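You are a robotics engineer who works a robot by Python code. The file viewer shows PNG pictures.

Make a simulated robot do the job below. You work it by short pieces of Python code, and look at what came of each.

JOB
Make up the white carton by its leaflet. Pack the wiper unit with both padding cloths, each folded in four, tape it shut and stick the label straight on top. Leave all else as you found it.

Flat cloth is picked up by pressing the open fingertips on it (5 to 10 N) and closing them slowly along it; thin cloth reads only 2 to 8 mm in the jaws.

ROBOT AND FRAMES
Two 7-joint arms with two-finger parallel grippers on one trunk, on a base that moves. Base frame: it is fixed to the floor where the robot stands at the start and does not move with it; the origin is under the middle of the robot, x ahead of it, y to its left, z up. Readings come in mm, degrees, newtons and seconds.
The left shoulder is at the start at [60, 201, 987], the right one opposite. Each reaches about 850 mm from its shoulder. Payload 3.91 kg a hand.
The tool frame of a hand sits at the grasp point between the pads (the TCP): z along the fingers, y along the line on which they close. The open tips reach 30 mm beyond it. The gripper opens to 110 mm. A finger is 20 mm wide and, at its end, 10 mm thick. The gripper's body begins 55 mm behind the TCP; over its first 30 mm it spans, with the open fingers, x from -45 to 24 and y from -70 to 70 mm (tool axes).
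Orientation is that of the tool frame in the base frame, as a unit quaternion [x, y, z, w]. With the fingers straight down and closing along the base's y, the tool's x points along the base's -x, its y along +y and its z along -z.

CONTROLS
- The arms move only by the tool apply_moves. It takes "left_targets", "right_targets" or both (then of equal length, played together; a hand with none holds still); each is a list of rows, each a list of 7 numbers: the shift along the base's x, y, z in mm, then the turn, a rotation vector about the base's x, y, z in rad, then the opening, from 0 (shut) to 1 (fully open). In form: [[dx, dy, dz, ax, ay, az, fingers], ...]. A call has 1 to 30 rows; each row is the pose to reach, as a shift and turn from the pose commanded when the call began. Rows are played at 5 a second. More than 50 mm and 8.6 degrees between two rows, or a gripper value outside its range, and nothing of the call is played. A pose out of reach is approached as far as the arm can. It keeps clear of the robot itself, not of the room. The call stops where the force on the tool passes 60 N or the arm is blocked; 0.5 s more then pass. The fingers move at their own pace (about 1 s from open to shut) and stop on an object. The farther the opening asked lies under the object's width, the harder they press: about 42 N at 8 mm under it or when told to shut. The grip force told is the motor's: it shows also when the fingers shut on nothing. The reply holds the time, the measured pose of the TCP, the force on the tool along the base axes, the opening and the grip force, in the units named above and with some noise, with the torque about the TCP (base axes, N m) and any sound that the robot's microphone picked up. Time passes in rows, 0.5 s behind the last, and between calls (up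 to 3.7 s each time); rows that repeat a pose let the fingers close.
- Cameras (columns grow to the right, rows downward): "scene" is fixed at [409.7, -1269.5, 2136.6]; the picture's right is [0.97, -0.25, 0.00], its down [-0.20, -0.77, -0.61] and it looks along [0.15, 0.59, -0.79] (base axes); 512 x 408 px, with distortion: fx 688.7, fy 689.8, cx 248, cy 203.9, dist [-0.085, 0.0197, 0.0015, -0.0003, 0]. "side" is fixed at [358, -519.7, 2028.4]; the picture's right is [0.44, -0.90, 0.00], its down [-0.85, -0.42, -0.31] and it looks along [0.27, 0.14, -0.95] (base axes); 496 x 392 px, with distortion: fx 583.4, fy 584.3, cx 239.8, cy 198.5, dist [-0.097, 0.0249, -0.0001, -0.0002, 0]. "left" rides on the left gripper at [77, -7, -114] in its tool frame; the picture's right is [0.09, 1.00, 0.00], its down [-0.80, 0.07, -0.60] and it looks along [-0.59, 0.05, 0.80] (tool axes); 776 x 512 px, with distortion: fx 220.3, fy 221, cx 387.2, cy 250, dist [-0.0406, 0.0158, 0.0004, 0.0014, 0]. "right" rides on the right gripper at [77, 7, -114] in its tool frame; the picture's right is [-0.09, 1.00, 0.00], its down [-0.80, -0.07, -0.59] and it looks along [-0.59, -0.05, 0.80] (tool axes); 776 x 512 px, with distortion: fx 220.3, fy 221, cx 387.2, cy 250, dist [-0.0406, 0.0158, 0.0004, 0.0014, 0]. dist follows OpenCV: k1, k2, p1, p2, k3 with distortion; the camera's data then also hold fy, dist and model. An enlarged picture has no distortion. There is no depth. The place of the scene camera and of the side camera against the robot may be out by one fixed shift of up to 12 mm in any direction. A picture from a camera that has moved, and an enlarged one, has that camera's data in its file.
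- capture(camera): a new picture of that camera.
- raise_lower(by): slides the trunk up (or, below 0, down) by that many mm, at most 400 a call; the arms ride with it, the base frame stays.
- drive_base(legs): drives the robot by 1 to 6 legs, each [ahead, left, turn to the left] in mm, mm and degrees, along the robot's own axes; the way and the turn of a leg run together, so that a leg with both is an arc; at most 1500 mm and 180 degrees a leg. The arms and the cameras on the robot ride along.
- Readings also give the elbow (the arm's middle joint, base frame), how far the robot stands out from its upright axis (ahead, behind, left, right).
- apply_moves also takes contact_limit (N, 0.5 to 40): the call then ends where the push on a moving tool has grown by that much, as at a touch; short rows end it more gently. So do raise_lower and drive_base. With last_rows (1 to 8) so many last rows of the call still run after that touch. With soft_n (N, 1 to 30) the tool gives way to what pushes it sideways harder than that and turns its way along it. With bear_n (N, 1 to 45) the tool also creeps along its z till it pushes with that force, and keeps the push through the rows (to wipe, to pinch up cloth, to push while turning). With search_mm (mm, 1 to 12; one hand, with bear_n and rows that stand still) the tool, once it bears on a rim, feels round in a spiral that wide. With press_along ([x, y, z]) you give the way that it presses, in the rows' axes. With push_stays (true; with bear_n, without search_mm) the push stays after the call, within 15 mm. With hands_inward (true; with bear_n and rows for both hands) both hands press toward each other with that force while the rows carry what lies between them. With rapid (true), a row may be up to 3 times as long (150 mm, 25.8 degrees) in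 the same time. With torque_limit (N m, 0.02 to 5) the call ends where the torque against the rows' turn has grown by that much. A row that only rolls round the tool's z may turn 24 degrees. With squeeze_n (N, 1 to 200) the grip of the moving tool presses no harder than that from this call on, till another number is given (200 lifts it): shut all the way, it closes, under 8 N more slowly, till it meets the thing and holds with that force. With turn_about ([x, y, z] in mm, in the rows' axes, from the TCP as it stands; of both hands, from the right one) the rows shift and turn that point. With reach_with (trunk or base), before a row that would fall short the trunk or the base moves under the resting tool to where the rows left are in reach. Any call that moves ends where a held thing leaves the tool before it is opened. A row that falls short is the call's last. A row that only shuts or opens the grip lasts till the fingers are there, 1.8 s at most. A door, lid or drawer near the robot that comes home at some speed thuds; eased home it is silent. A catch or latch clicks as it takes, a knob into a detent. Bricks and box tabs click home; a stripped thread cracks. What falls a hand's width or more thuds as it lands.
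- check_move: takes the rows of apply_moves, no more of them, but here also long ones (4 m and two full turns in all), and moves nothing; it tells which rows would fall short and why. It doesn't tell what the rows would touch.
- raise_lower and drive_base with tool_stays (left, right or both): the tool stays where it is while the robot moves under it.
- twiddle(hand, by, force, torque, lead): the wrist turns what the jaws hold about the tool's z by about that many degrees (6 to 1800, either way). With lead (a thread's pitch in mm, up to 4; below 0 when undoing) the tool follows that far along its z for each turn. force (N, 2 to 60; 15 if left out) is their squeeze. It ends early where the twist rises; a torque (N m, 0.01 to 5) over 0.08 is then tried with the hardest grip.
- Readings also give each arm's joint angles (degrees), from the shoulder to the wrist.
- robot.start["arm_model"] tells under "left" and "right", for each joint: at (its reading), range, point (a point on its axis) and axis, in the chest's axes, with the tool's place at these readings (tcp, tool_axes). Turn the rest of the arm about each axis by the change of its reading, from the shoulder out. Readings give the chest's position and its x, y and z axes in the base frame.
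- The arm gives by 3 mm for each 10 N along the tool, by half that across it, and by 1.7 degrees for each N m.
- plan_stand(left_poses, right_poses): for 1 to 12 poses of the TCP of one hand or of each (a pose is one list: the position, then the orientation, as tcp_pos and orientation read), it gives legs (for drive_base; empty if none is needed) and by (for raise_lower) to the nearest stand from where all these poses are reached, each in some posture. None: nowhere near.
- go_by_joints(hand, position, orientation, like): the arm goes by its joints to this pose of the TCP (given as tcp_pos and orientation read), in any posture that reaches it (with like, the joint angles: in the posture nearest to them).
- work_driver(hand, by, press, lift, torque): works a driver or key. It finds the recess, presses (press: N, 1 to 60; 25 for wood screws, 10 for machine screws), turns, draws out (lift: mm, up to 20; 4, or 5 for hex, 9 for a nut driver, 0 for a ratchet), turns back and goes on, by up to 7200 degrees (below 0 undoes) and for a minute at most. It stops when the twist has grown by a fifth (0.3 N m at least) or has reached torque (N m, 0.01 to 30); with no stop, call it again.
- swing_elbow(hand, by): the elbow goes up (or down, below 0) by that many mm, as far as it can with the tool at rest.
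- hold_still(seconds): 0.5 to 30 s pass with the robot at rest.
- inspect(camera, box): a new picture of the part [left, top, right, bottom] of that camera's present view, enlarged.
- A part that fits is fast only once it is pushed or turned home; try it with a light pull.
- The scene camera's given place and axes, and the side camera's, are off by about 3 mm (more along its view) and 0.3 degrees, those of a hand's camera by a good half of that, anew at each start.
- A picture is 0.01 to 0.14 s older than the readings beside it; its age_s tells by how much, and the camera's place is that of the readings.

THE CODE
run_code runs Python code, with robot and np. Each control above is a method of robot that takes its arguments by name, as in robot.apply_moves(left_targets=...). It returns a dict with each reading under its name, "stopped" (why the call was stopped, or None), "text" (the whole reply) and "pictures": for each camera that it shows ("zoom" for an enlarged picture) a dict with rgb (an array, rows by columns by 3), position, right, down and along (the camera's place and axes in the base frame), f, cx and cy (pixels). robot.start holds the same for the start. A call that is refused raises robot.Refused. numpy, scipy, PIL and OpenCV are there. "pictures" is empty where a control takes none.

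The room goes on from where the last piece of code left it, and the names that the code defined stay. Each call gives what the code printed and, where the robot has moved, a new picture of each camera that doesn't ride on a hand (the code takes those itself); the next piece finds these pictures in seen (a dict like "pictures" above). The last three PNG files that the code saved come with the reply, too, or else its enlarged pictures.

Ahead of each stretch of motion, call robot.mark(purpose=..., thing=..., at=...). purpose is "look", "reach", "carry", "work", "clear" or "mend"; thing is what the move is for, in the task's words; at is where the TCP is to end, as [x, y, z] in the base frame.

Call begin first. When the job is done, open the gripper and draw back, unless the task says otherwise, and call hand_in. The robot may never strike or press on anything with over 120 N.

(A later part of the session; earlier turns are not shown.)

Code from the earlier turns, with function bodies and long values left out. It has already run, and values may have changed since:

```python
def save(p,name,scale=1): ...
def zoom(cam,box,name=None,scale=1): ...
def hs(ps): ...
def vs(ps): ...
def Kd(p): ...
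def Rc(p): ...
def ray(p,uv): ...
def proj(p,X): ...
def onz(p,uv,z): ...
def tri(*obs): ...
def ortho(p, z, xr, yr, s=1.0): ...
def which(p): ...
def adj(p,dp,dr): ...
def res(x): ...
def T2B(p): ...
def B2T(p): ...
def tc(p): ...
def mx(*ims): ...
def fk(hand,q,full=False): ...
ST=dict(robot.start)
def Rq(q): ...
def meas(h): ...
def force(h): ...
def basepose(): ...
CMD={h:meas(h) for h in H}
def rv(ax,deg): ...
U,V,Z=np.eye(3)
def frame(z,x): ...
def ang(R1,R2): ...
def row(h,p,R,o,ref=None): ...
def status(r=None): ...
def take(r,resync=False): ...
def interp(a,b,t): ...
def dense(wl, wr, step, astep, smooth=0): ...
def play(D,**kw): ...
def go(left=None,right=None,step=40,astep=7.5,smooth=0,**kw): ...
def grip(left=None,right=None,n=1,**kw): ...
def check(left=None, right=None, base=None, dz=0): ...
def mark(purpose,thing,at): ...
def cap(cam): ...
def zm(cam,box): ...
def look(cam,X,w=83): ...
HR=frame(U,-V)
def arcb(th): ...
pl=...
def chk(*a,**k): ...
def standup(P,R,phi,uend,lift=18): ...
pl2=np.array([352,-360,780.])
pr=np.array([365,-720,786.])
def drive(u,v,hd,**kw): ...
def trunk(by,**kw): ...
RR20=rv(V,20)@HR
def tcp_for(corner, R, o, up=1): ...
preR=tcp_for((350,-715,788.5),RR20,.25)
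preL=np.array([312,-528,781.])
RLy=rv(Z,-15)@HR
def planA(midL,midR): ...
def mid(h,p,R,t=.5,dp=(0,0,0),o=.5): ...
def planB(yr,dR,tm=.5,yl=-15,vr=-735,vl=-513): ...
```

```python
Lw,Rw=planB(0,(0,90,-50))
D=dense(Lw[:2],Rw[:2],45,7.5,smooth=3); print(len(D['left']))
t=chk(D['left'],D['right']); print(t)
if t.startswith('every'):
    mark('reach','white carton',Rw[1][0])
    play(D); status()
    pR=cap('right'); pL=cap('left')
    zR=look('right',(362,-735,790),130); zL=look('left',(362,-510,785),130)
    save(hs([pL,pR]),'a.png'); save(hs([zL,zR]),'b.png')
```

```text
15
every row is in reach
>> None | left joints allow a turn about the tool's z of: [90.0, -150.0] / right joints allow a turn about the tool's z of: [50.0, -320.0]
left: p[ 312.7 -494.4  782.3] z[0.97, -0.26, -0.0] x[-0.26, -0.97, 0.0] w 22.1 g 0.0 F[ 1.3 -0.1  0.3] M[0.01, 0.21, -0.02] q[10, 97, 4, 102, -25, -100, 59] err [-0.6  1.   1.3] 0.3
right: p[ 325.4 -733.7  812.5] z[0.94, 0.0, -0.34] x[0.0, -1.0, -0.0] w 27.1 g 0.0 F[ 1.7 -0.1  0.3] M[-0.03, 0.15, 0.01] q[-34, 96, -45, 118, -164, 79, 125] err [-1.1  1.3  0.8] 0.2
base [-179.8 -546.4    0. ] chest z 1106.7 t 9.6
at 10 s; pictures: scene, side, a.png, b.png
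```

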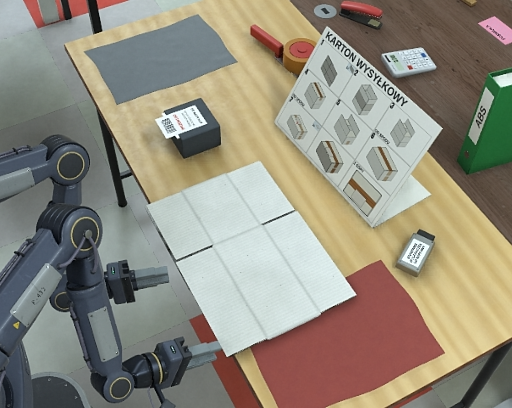

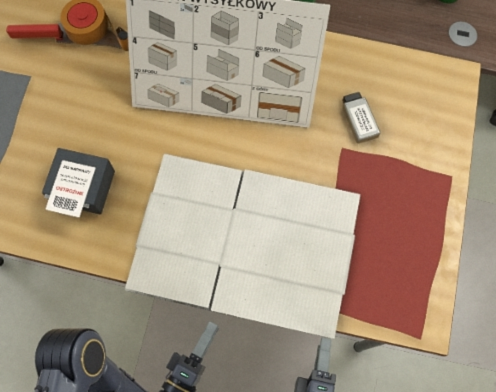

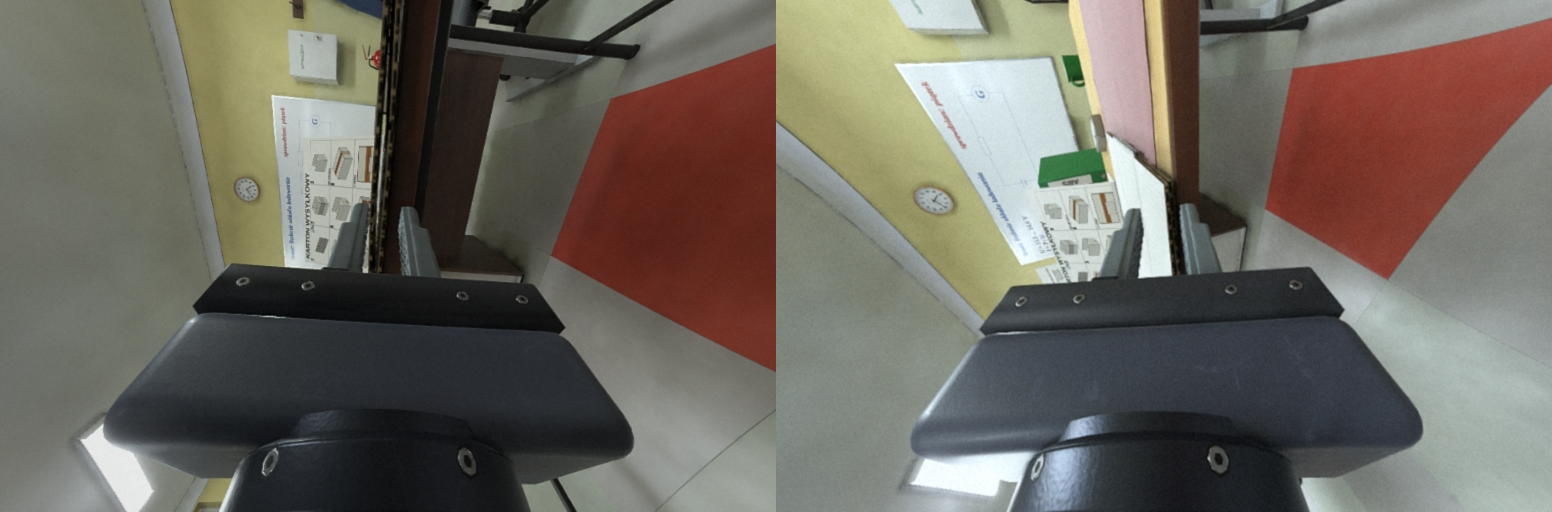

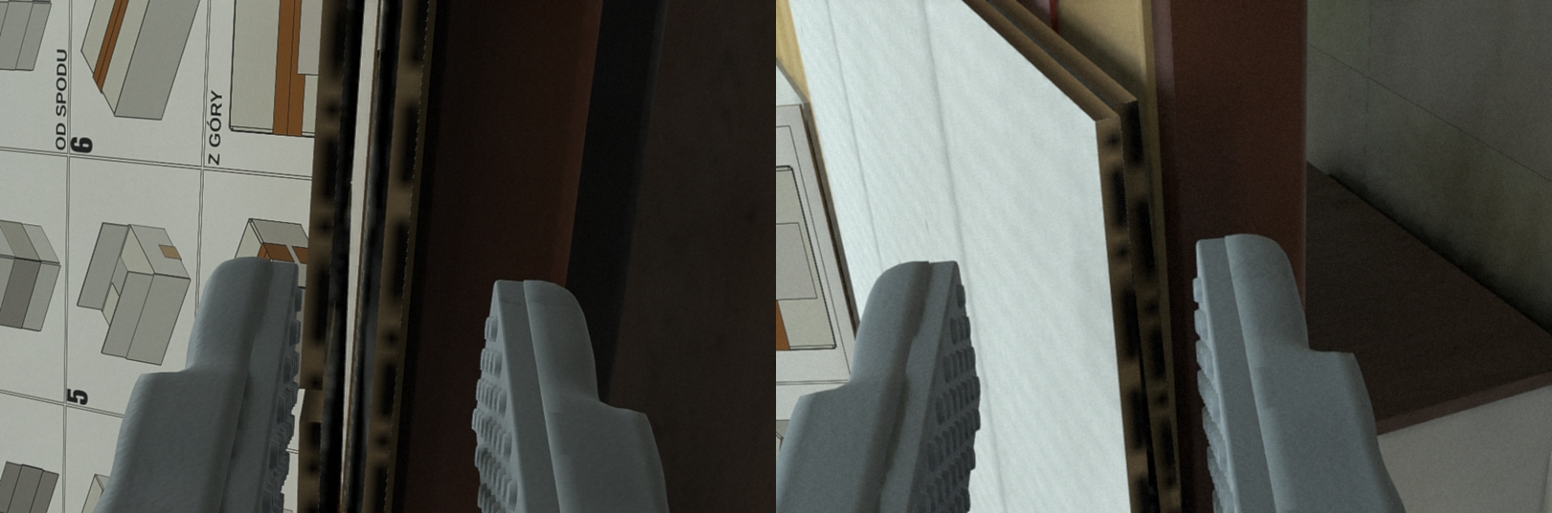

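```python
def tipc(h,sy,sx):
    p,R=meas(h); return p+30*R[:,2]+sy*ST[h+'_width']/2*R[:,1]+sx*10*R[:,0]
for h,z in(('left',zL),('right',zR)):
    for sy in(1,-1): print(h,sy,tipc(h,sy,1),proj(z,tipc(h,sy,1)))
sD=look('side',(360,-740,790),60); sS=look('scene',(360,-740,790),60)
for nm,z in(('side',sD),('scene',sS)):
    print(nm,[proj(z,tipc('right',sy,sx))[0] for sy in(1,-1) for sx in(1,-1)],proj(z,(366.4,-754.4,793)))
save(hs([sD,sS]),'a.png',1.5)
zR2=look('right',(366,-748,790),70); save(zR2,'b.png',1.5)
zL2=look('left',(366,-510,786),70); save(zL2,'c.png',1.5)
```

```text
left 1 [ 339.  -511.9  771.2] [[510.6 283.7]]
left -1 [ 339.1 -511.9  793.3] [[326.9 268.8]]
right 1 [ 349.  -743.6  789.5] [[429.3 233.5]]
right -1 [ 358.3 -743.6  815. ] [[203.8 252.3]]
side [array([249.6, 236.9]), array([172.8, 219.1]), array([270.6, 193.4]), array([192.4, 175.4])] [[305.1 177.7]]
scene [array([225.1, 237.4]), array([189.7, 171.8]), array([255.3, 176.2]), array([219.3, 110.2])] [[306.8 236.9]]
at 10 s; pictures: a.png, b.png, c.png
```

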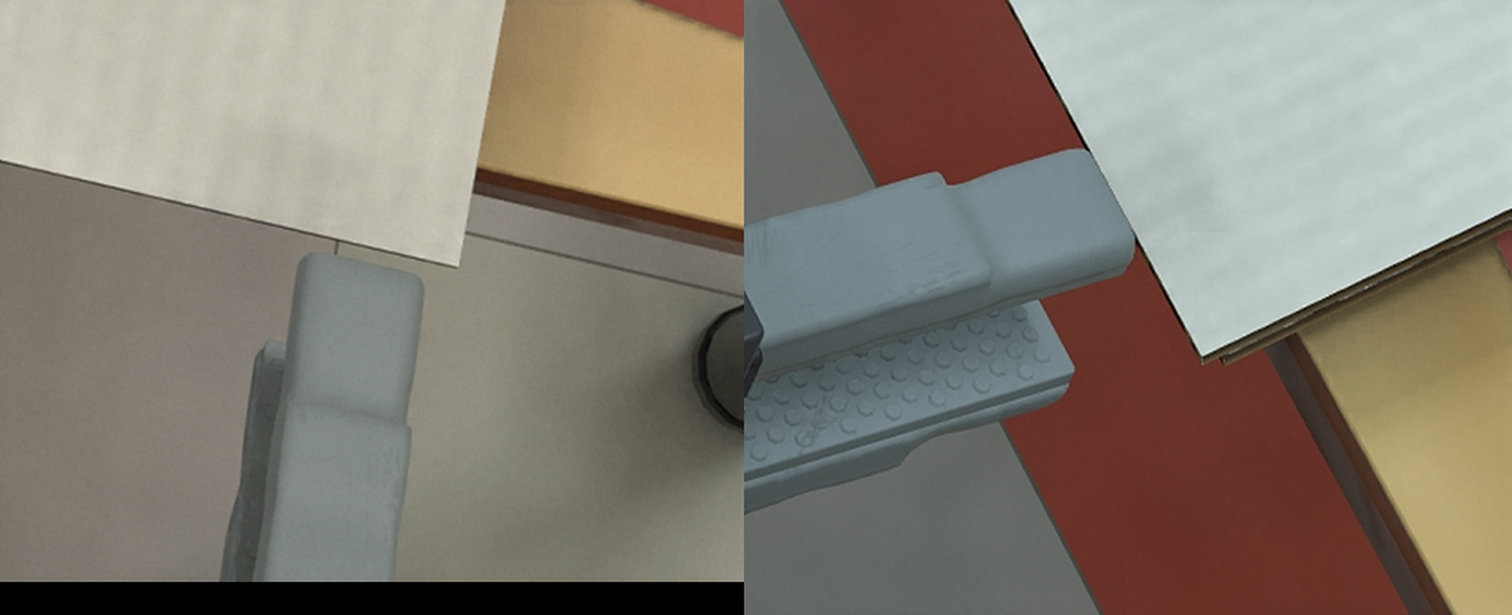

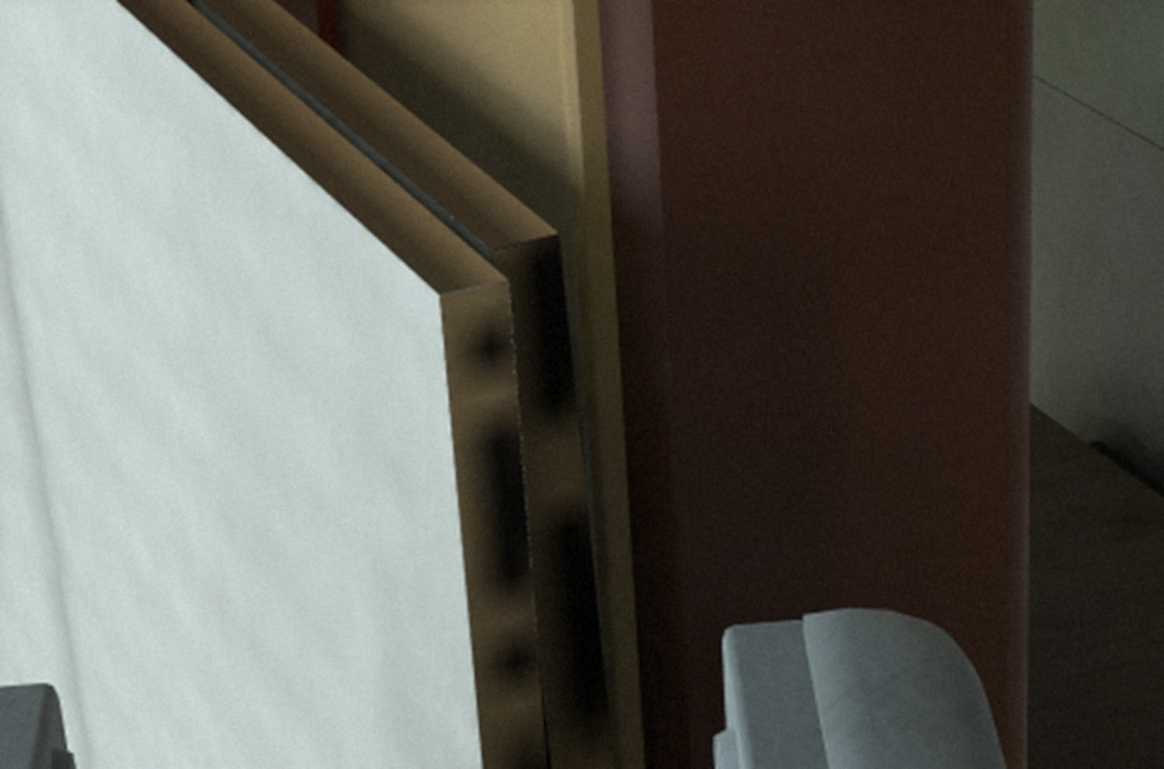

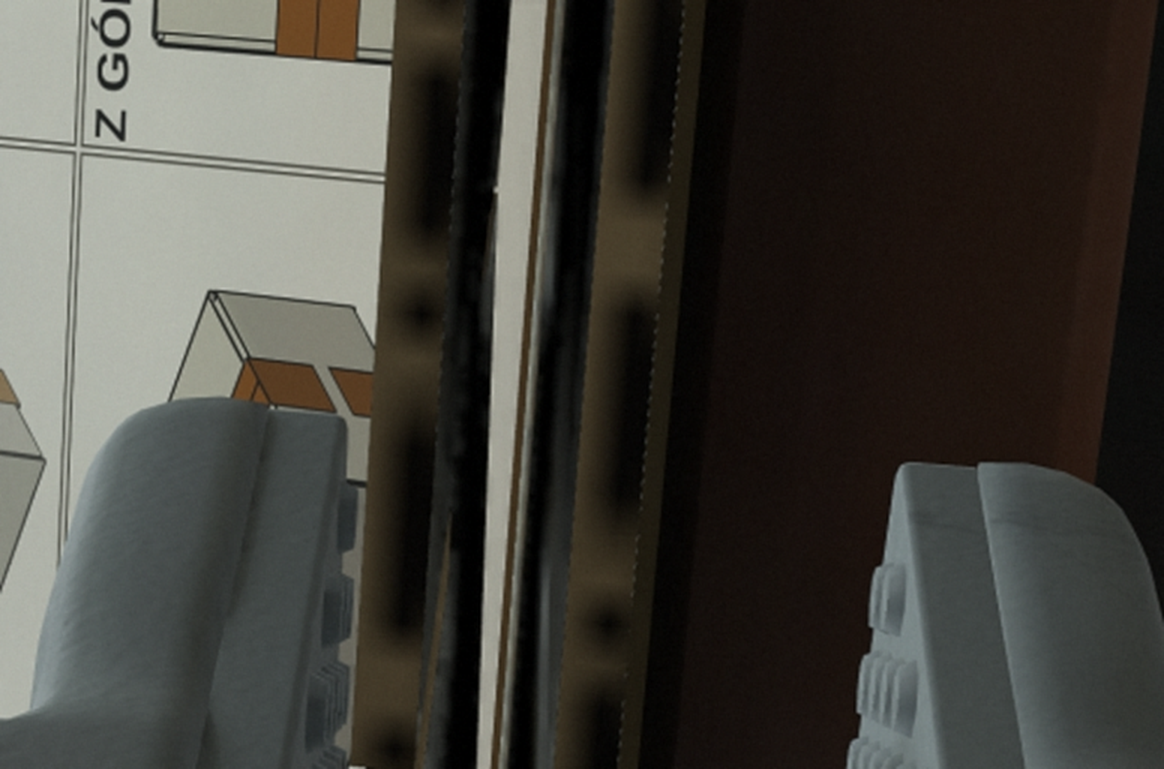

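```python
k=1/1.5
cb=tri((sS,(459*k,355*k)),(zR2,(441*k,294*k))); print('b top',cb, tri((sS,(459*k,355*k)),(zR2,(441*k,294*k)),(sD,(458*k,267*k))))
cb2=tri((sS,(459*k,364*k)),(zR2,(508*k,281*k))); print('b bottom',cb2)
cc=tri((sS,(480*k,365*k)),(zR2,(557*k,234*k))); print('c bottom',cc)
cf=tri((sS,(330*k,372*k)),(zR2,(724*k,627*k))); print('finger',cf,tipc('right',1,1))
def onplane(p,uv,n,d):
    o,v=ray(p,uv); n=np.array(n,float); return o+v*(d-o@n)/(v@n)
for nm,uv in(('b top',(441,294)),('b bot',(508,281)),('c top',(494,250)),('c bot',(557,234))): print(nm,onplane(zR2,np.array(uv)*k,V,-754.5))
print('finger',onplane(zR2,(724*k,627*k),V,-743.6))
for nm,uv in(('b top',(369,420)),('b bot',(438,420)),('d top',(582,420)),('d bot',(652,420)),('table',(712,420)),('table low',(1102,420))): print(nm,onplane(zL2,np.array(uv)*k,U,367 if nm[0]!='t' else 385))
print('Lfingers',onplane(zL2,(345*k,420*k),U,339),onplane(zL2,(900*k,465*k),U,339))
print('table edge',onz(sD,(600*k,196*k),778.5))
```

```text
b top (array([ 365.5, -754.6,  796.3]), [1.0, 1.0]) (array([ 365.8, -754.3,  796. ]), [1.1, 0.9, 0.3])
b bottom (array([ 365.4, -754.6,  793.2]), [1.1, 1.1])
c bottom (array([ 369.1, -754.8,  789.3]), [1.0, 1.0])
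finger (array([ 346. , -745.5,  791.7]), [1.0, 1.0]) [ 349.  -743.6  789.5]
b top [ 363.1 -754.5  797.3]
b bot [ 362.9 -754.5  794.3]
c top [ 366.9 -754.5  793.4]
c bot [ 367.2 -754.5  790.3]
finger [ 347.8 -743.6  791.2]
b top [ 367.  -507.3  796.7]
b bot [ 367.  -507.5  793.3]
d top [ 367.  -508.1  786.1]
d bot [ 367.  -508.4  782.6]
table [ 385.  -505.6  778.5]
table low [ 385.  -507.4  757. ]
Lfingers [ 339.  -512.1  796.7] [ 339.  -512.1  772.9]
table edge [ 385.3 -778.4  778.5]
at 10 s; pictures: none, as the robot has not moved
```

```python
print('lower finger -x corner',onz(sD,(264*k,340*k),789.5),tipc('right',1,-1))
print('lower finger edge',onz(sD,(282*k,343*k),789.5))
print('b edge',onz(sD,(300*k,231*k),794.3),onz(sD,(458*k,267*k),794.3))
print('scene finger',onz(sS,(330*k,372*k),789.5),onz(sS,(293*k,301*k),789.5),'b',onz(sS,(459*k,355*k),794.3))
for v0 in(-743.6,-745.5): print(onplane(zR2,(724*k,627*k),V,v0),onplane(zR2,(508*k,281*k),V,v0-9.5))
```

```text
lower finger -x corner [ 347.3 -724.8  789.5] [ 349.  -723.6  789.5]
lower finger edge [ 347.5 -727.9  789.5]
b edge [ 366.1 -726.9  794.3] [ 366.2 -754.3  794.3]
scene finger [ 346.7 -745.6  789.5] [ 346.8 -731.3  789.5] b [ 366.  -754.8  794.3]
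[ 347.8 -743.6  791.2] [ 366.6 -753.1  793. ]
[ 344.1 -745.5  792.7] [ 361.6 -755.   794.7]
at 10 s; pictures: none, as the robot has not moved
```

```python
p0,R0=CMD['right']
mark('work','carton: top long flap',p0+np.array([28,0,24]))
path=[(10,-.7),(18,-.7),(21,-.7),(21,-.7),(21,2.5),(22,7),(24,12),(26,18),(28,24)]
play({'right':[(p0+np.array([a_,0,b_]),R0,.25) for a_,b_ in path]}); status()
zR=look('right',(372,-735,805),130); zL=look('left',(367,-510,790),130)
save(hs([zL,zR]),'b.png'); save(hs([look('scene',(420,-600,800),200),look('side',(400,-600,800),200)]),'a.png',1.5)
```

```text
>> None | right joints allow a turn about the tool's z of: [30.0, -330.0]
left: p[ 312.9 -494.4  782.2] z[0.97, -0.26, -0.0] x[-0.26, -0.97, 0.0] w 22.1 g 0.0 F[1.6 0.  0.4] M[0.01, 0.2, -0.07] q[10, 97, 4, 102, -25, -100, 59] err [-0.4  1.   1.2] 0.3
right: p[ 353.2 -734.1  837.3] z[0.94, 0.0, -0.34] x[0.0, -1.0, 0.0] w 27.4 g 0.3 F[ 1.2 -0.4 -0.9] M[-0.04, 0.09, 0.0] q[-46, 106, -59, 117, -164, 68, 146] err [-1.4  0.9  1.6] 0.1
base [-179.8 -546.4    0. ] chest z 1104.7 t 11.9
at 12 s; pictures: scene, side, b.png, a.png
```

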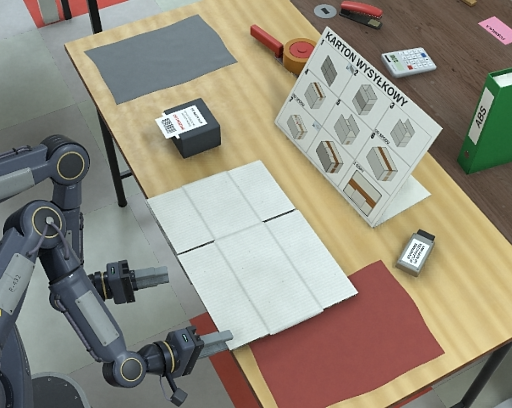

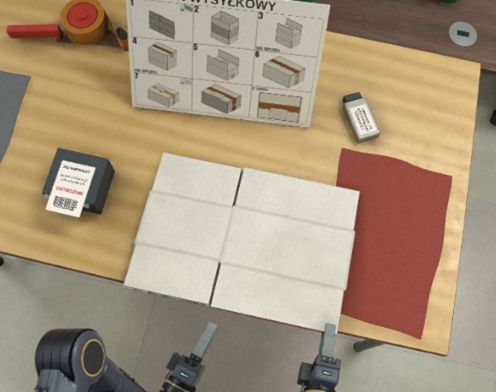

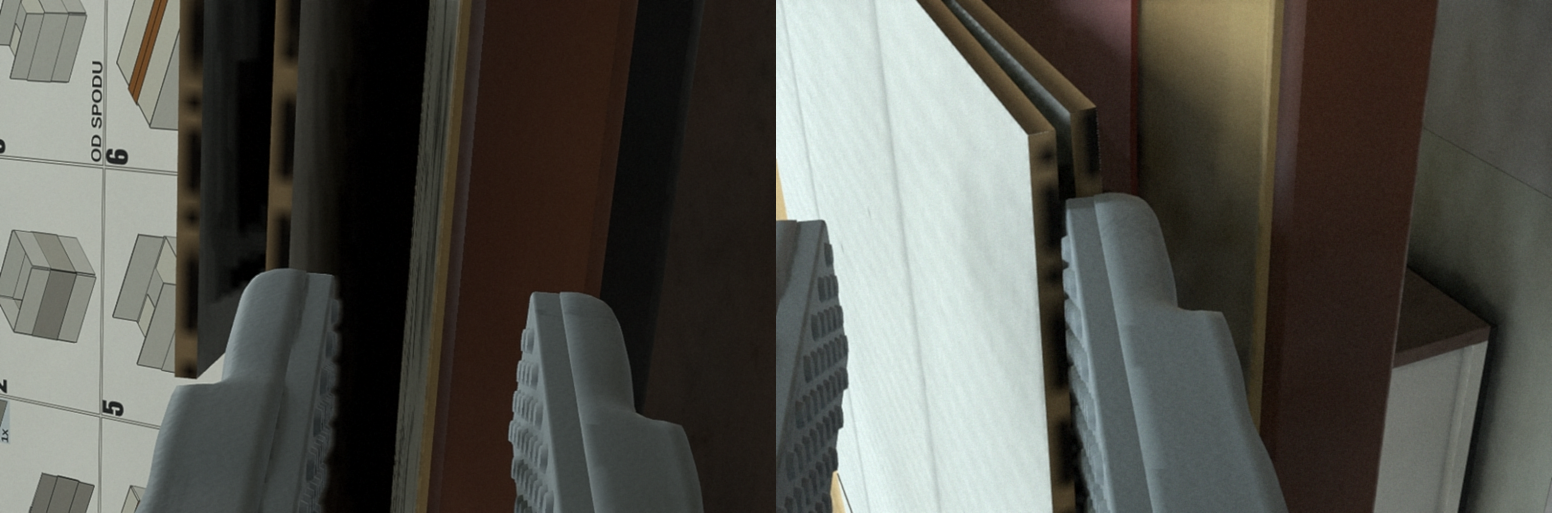

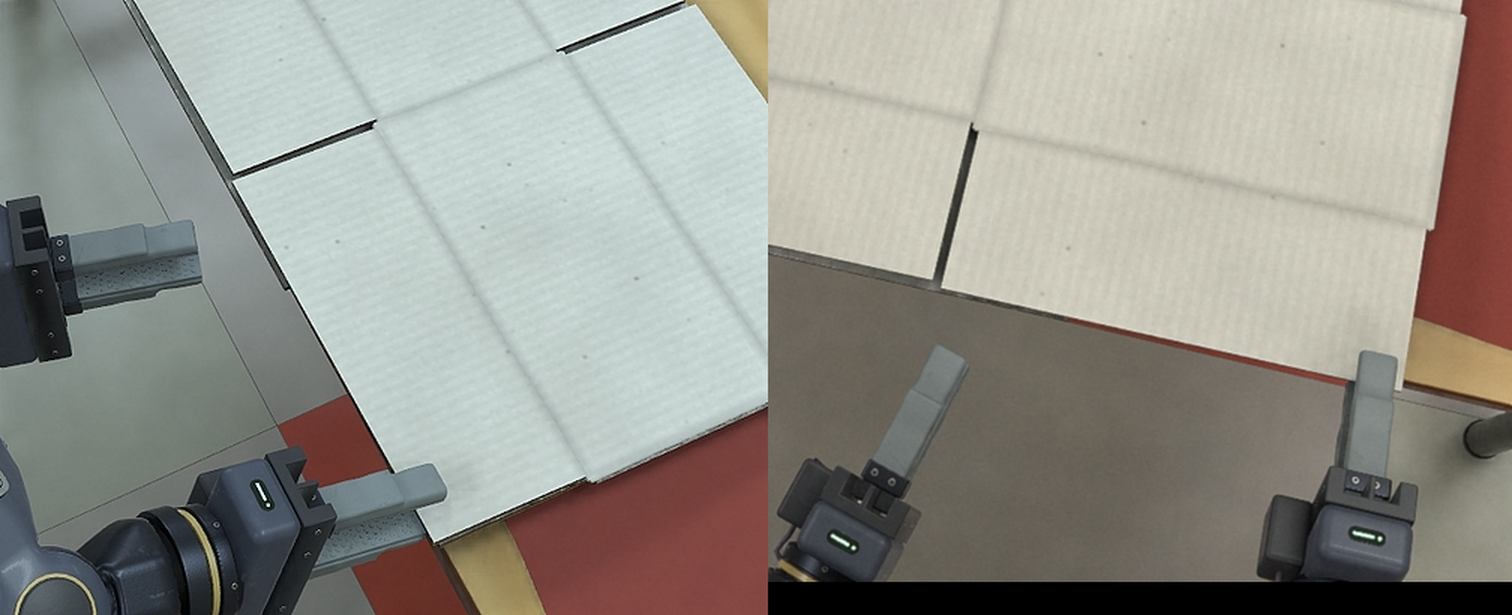

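```python
s1=look('scene',(372,-305,790),60); d1=look('side',(372,-305,790),60)
s2=look('scene',(372,-490,800),60); d2=look('side',(372,-490,800),60)
save(vs([hs([s1,d1]),hs([s2,d2])]),'a.png',1.4)
for nm,uv in(('b top',(176,350)),('b bot',(197,350)),('d top',(266,250)),('d bot',(291,250))): print(nm,onplane(zL,np.array(uv),U,371))
```

```text
b top [ 371.  -493.9  820.4]
b bot [ 371.  -494.1  817.4]
d top [ 371.  -509.3  807.9]
d bot [ 371.  -509.6  804.3]
at 12 s; pictures: a.png
```

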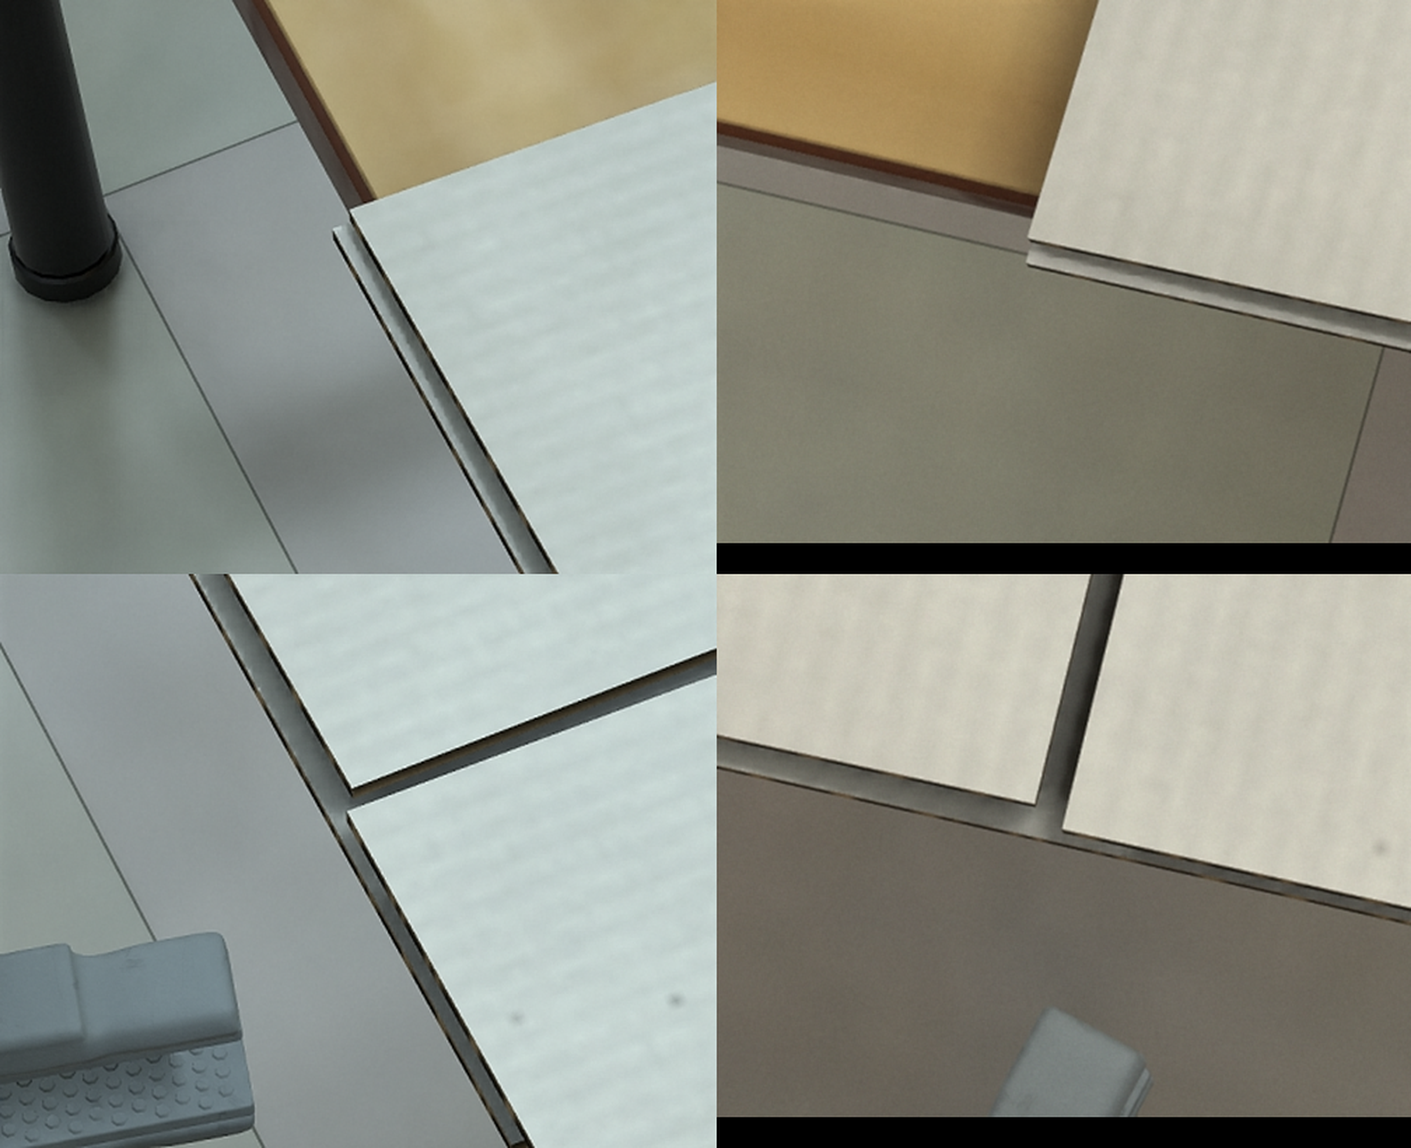

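```python
k=1/1.4
def P2(s,d,ps,pd,oy=0,k=1/1.4): return tri((s,(ps[0]*k,ps[1]*k-oy)),(d,(pd[0]*k-512,pd[1]*k-oy)))
dL=P2(s1,d1,(334,229),(1027,263)); aL=P2(s1,d1,(350,210),(1029,238))
aR=P2(s2,d2,(352,788),(1035,803),410); bL=P2(s2,d2,(348,811),(1063,829),410)
fR=P2(s2,d2,(241,1033),(1146,1075),410)
print(dL,aL,aR,bL,fR,tipc('left',-1,1),sep='\n')
print('d edge mid',onz(d2,(1040*k-512,838*k-410),bL[0][2]-12.5))
```

```text
(array([ 369.9, -301.3,  805.7]), [0.0, 0.0])
(array([ 374. , -301.2,  809.6]), [0.0, 0.0])
(array([ 375.7, -484.5,  815.3]), [0.1, 0.1])
(array([ 372.1, -490.8,  818.2]), [0.1, 0.1])
(array([ 336.2, -514.5,  798.1]), [1.3, 1.3])
[ 339.3 -511.8  793.2]
d edge mid [ 371.  -486.1  805.7]
at 12 s; pictures: none, as the robot has not moved
```

```python
RL=CMD['left'][1]
def tcpL(lead,o=.2): return np.array(lead,float)-30*RL[:,2]+10*RL[:,0]-55*o*Z
tg=tcpL((364,-368,808.5))
mark('reach','carton: bottom long flap',tg)
go(left=[(tg+np.array([-8,-20,0]),RL,.2),(tg,RL,.2)],step=30,smooth=2); status()
d1=look('side',(368,-372,806),42); s1=look('scene',(368,-372,806),42); zL=look('left',(368,-372,803),90)
save(hs([s1,d1]),'a.png',1.5); save(zL,'b.png'); print(tipc('left',-1,-1),proj(d1,tipc('left',-1,-1))*1.5+[768,0])
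```

```text
>> None | left joints allow a turn about the tool's z of: [110.0, -150.0]
left: p[ 332.  -369.3  798.9] z[0.97, -0.26, -0.0] x[-0.26, -0.97, 0.0] w 22.1 g 0.0 F[1.  0.6 0.6] M[0.0, 0.24, -0.1] q[20, 85, -7, 105, -35, -97, 71] err [-0.4  0.6  1.4] 0.2
right: p[ 353.2 -733.6  837.4] z[0.94, 0.0, -0.34] x[0.0, -1.0, -0.0] w 27.4 g 0.6 F[ 1.5 -0.5 -1. ] M[-0.02, 0.1, 0.03] q[-46, 106, -59, 117, -164, 68, 146] err [-1.3  1.4  1.7] 0.1
base [-179.8 -546.4    0. ] chest z 1106.0 t 14.0
[ 363.6 -367.4  809.8] [[1082.3  318.9]]
at 14 s; pictures: scene, side, a.png, b.png
```

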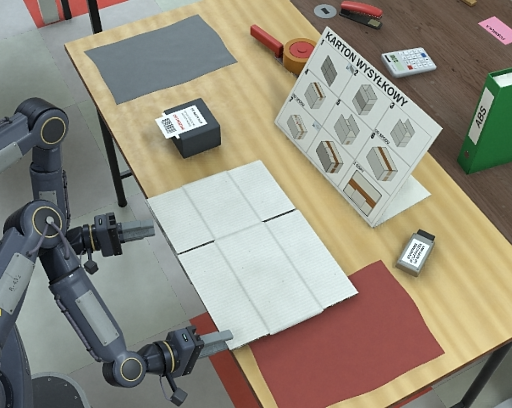

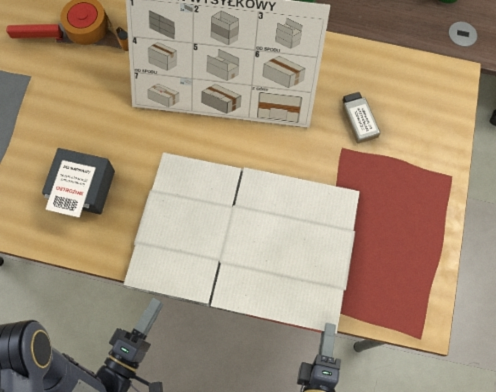

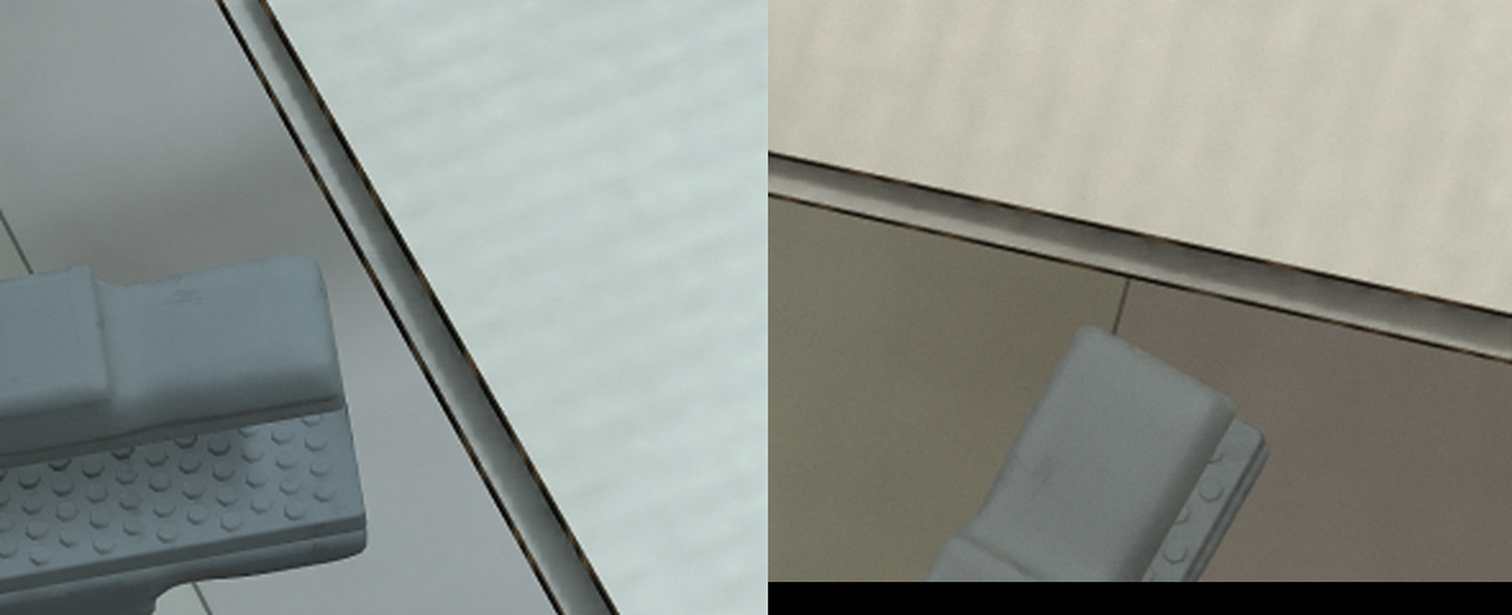

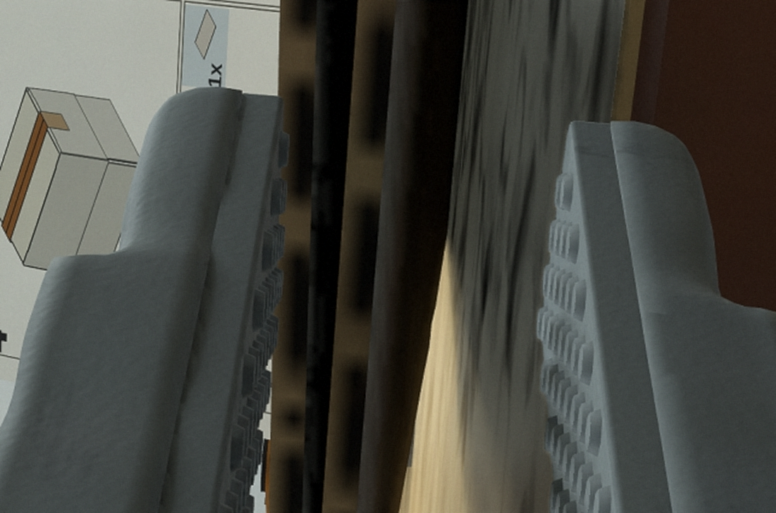

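```python
p0,R0=CMD['left']
mark('work','carton: bottom long flap',p0+np.array([10.5,0,-16]))
play({'left':[(p0+np.array([6,0,0]),R0,.2),(p0+np.array([10.5,0,0]),R0,.2),(p0+np.array([10.5,0,-1]),R0,.2),(p0+np.array([10.5,0,-1]),R0,0),(p0+np.array([10.5,0,-5]),R0,0),(p0+np.array([10.5,0,-10]),R0,0),(p0+np.array([10.5,0,-16]),R0,0)]},squeeze_n=25); status()
zR=look('right',(372,-735,805),130); zL=look('left',(372,-380,795),130)
save(hs([zL,zR]),'b.png')
```

```text
>> None | left joints allow a turn about the tool's z of: [110.0, -140.0]
left: p[ 342.3 -369.9  782.7] z[0.97, -0.26, 0.0] x[-0.26, -0.97, 0.0] w 2.3 g 25.8 F[ 0.3 -0.7  2. ] M[-0.04, 0.08, -0.11] q[20, 88, -7, 100, -35, -96, 72] err [-0.6  0.   1.2] 0.3
right: p[ 353.1 -733.6  837.2] z[0.94, 0.0, -0.34] x[0.0, -1.0, -0.0] w 27.4 g 0.9 F[ 1.8  0.1 -1.2] M[-0.02, 0.14, 0.04] q[-46, 106, -59, 117, -164, 68, 146] err [-1.4  1.4  1.5] 0.1
base [-179.8 -546.4    0. ] chest z 1107.4 t 16.6
at 17 s; pictures: scene, side, b.png
```

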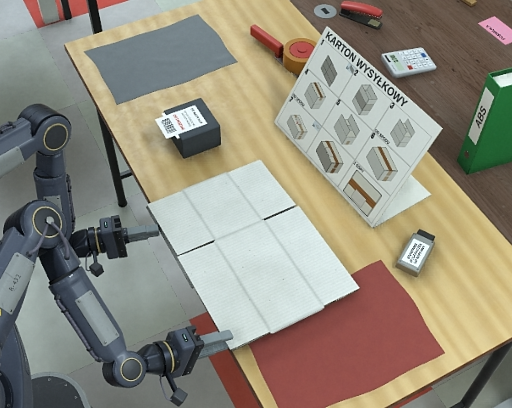

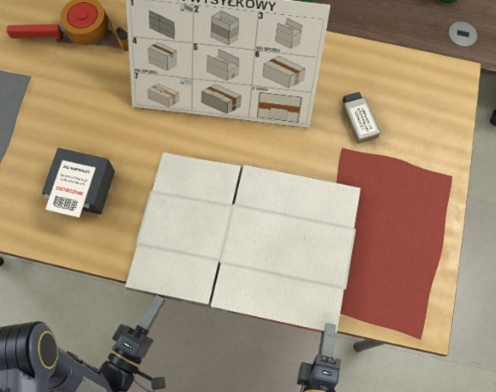

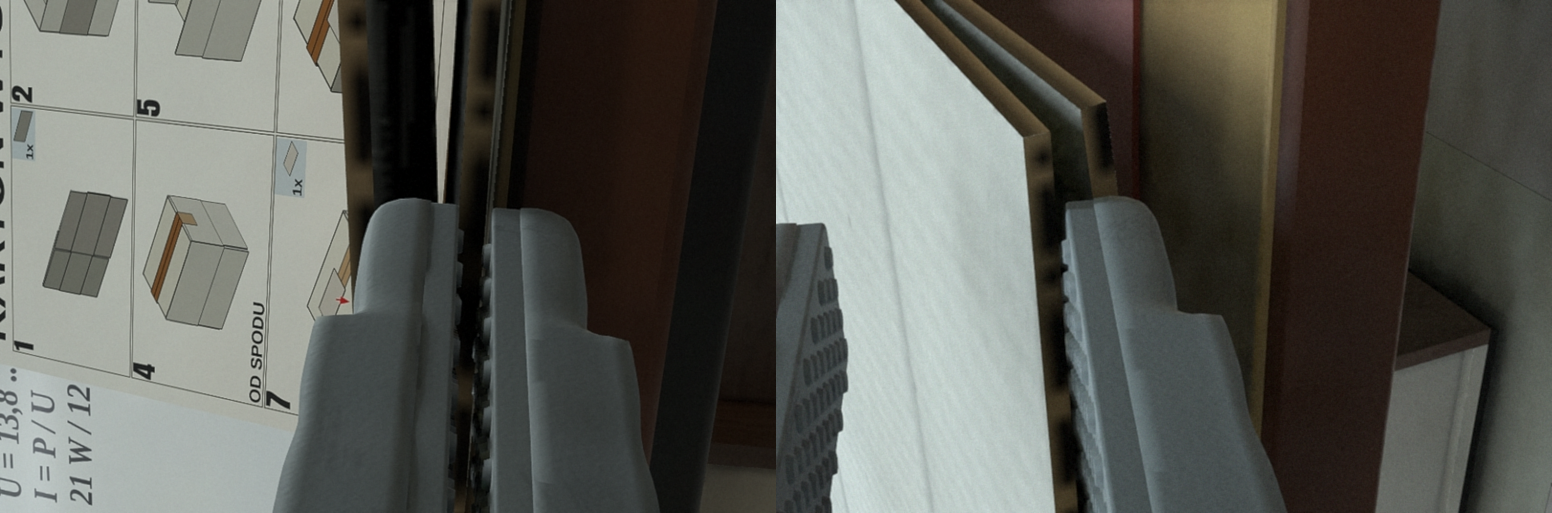

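```python
G={'NL':(372,-301,785),'cNL':(468,-298,785),'FL':(690,-301,785),'mid':(374,-488,805),'slotN':(468,-487,805),'FR':(692,-755,815)}
Zs={k_:(look('scene',X,45),look('side',X,45)) for k_,X in G.items()}
ks=list(G)
save(vs([hs([Zs[k_][0] for k_ in ks[:3]]),hs([np.pad(Zs[k_][1]['rgb'],((0,0),(0,16),(0,0))) for k_ in ks[:3]])]),'a.png')
save(vs([hs([Zs[k_][0] for k_ in ks[3:]]),hs([np.pad(Zs[k_][1]['rgb'],((0,0),(0,16),(0,0))) for k_ in ks[3:]])]),'b.png')
save(hs([cap('left'),cap('right')]),'c.png')
```

```text
at 17 s; pictures: a.png, b.png, c.png
```

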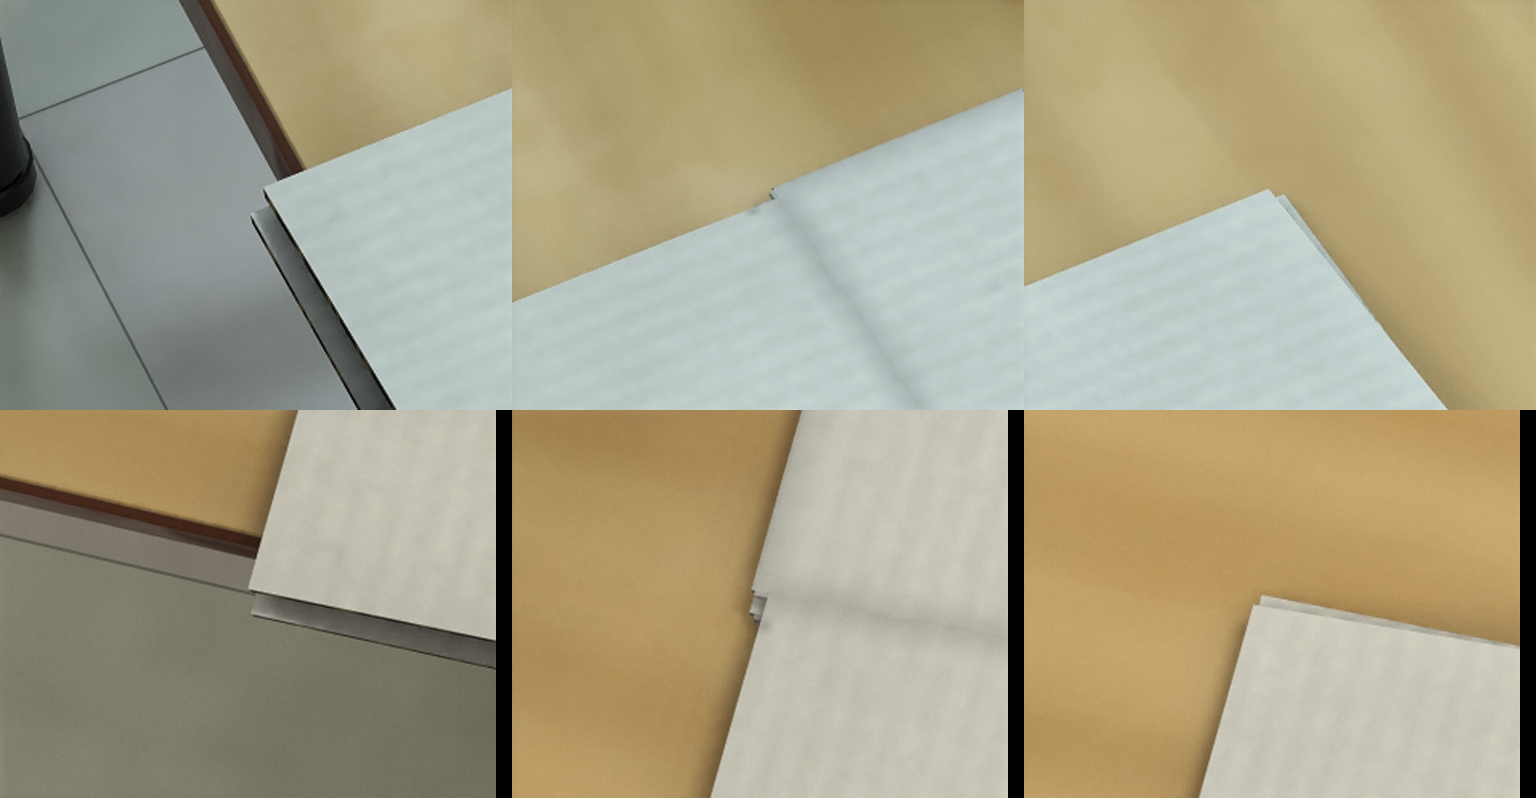

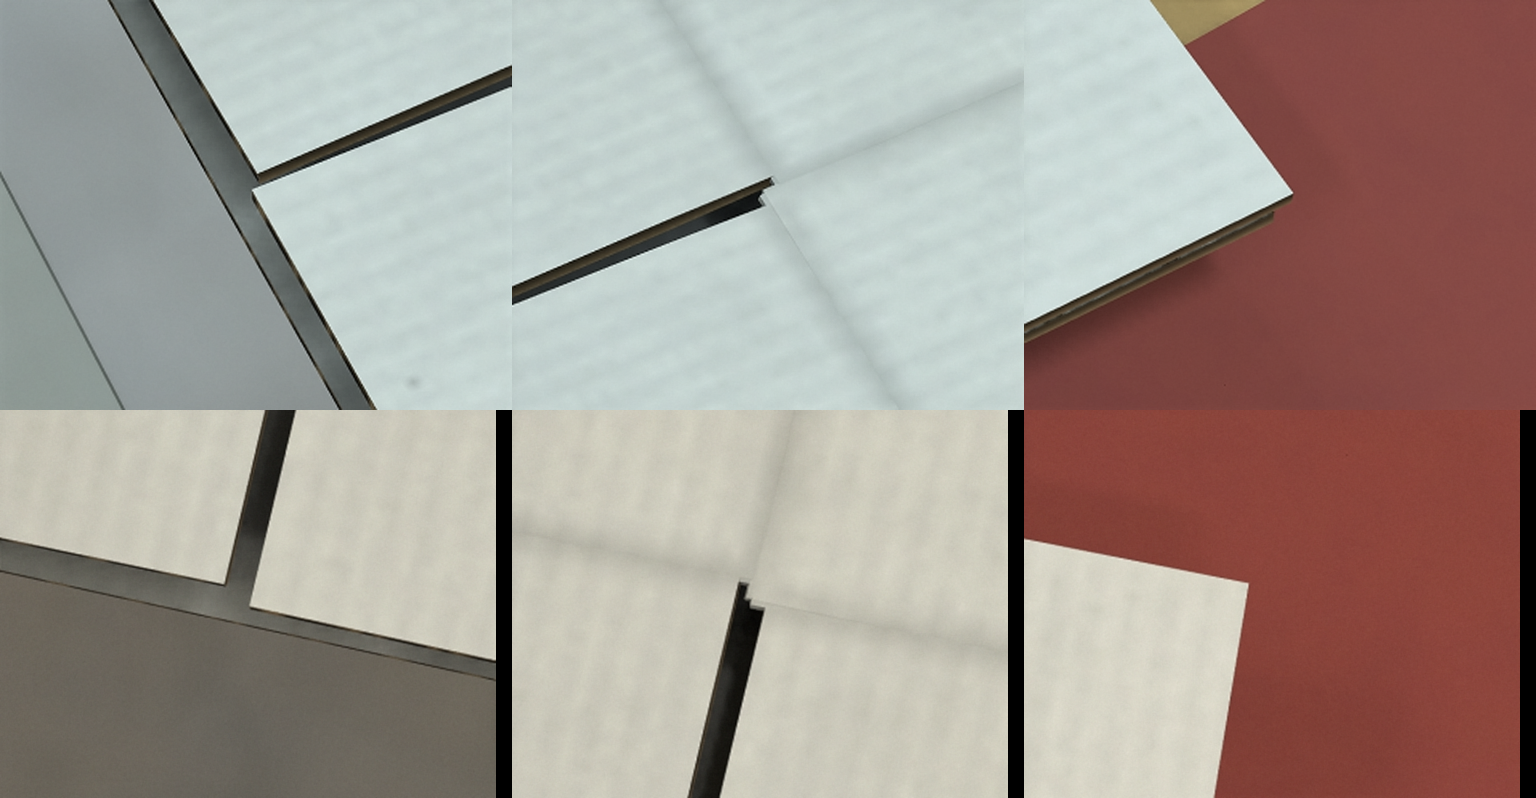

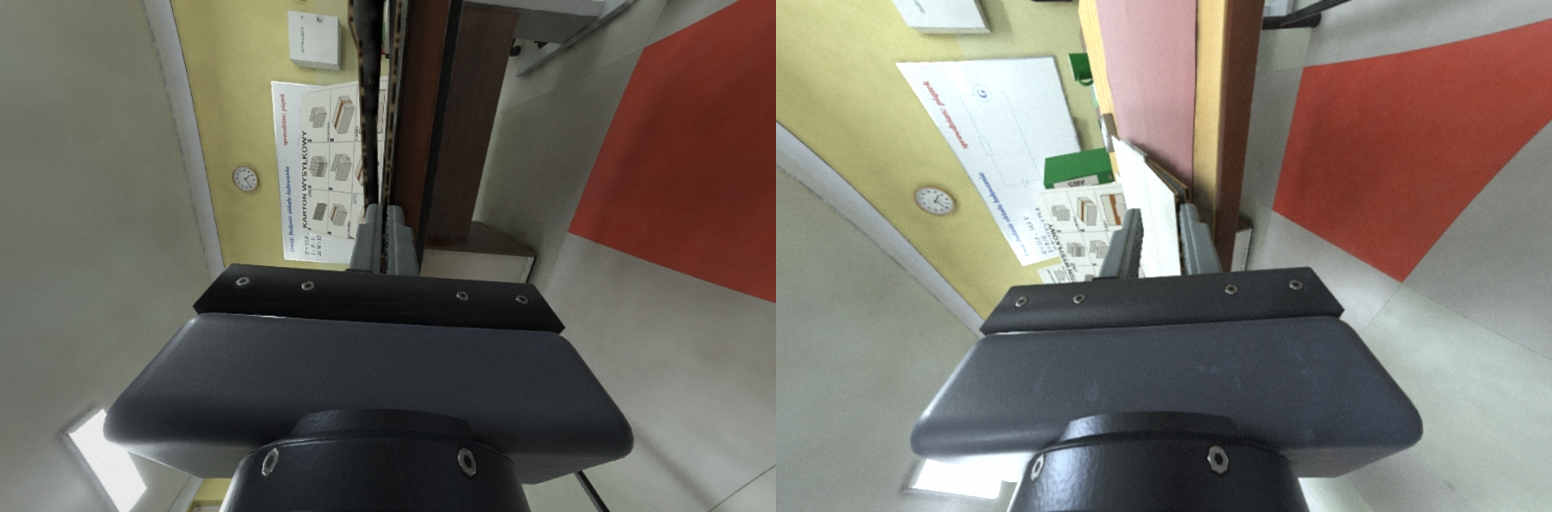

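```python
def T2(key,col,ps,pd): 
    s,d=Zs[key]; X,r=tri((s,(ps[0]-512*col,ps[1])),(d,(pd[0]-512*col,pd[1]-410))); print(key,X,r); return X
T2('NL',0,(264,188),(248,588)); T2('NL',0,(251,215),(251,614)); T2('cNL',1,(773,188),(751,589)); T2('FL',2,(1268,189),(1253,605)); T2('FL',2,(1284,195),(1262,596))
T2('mid',0,(258,174),(224,583)); T2('mid',0,(253,189),(250,606)); T2('slotN',1,(770,177),(739,581)); T2('FR',2,(1293,193),(1248,583))
print(robot.hold_still.__doc__ if hasattr(robot.hold_still,'__doc__') else '')
```

```text
NL [ 374.1 -300.9  789.5] [0.1, 0.1]
NL [ 369.9 -301.5  782.9] [0.1, 0.1]
cNL [ 470.  -296.   787.3] [0.0, 0.0]
FL [ 689.4 -297.5  785.8] [0.1, 0.1]
FL [ 693.3 -298.   782. ] [0.1, 0.1]
mid [ 376.  -483.6  808.1] [0.1, 0.1]
mid [ 372.3 -490.1  813.8] [0.1, 0.1]
slotN [ 470.8 -483.   807. ] [0.1, 0.1]
FR [ 698.4 -750.8  808.7] [0.1, 0.1]
None
at 17 s; pictures: none, as the robot has not moved
```

```python
p0,R0=CMD['right']; c0=p0+30*R0[:,2]+13.75*R0[:,1]; print('corner',c0)
R5=rv(V,4)@HR
def seqR(vr=-650,yaw=0):
    Ra=R0; Rb=rv(Z,yaw)@R5
    w=[(tcp_for((c0[0]+1,-700,c0[2]),Ra,.25),Ra,.25),(tcp_for((c0[0]+3,vr,c0[2]+4),Ra,.25),Ra,.25)]
    w.append((tcp_for((c0[0]+6,vr,c0[2]+7),rv(V,10)@HR,.25),rv(V,10)@HR,.25))
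    w.append((tcp_for((c0[0]+30,vr,c0[2]+6),Rb,.2),Rb,.2))
    return w
w=seqR(); print(w[-1][0])
pg=w[-1][0]-9*Z
for yaw in (0,-8):
    w=seqR(yaw=yaw)
    print(chk(None,w+[(pg+arcb(t)-arcb(8),w[-1][1],0) for t in(20,35,50,65,80,90,100,115)]))
```

```text
corner [ 378.  -735.   812.5]
[ 378.8 -650.   831.6]
every row is in reach
every row is in reach
at 17 s; pictures: scene, side
```

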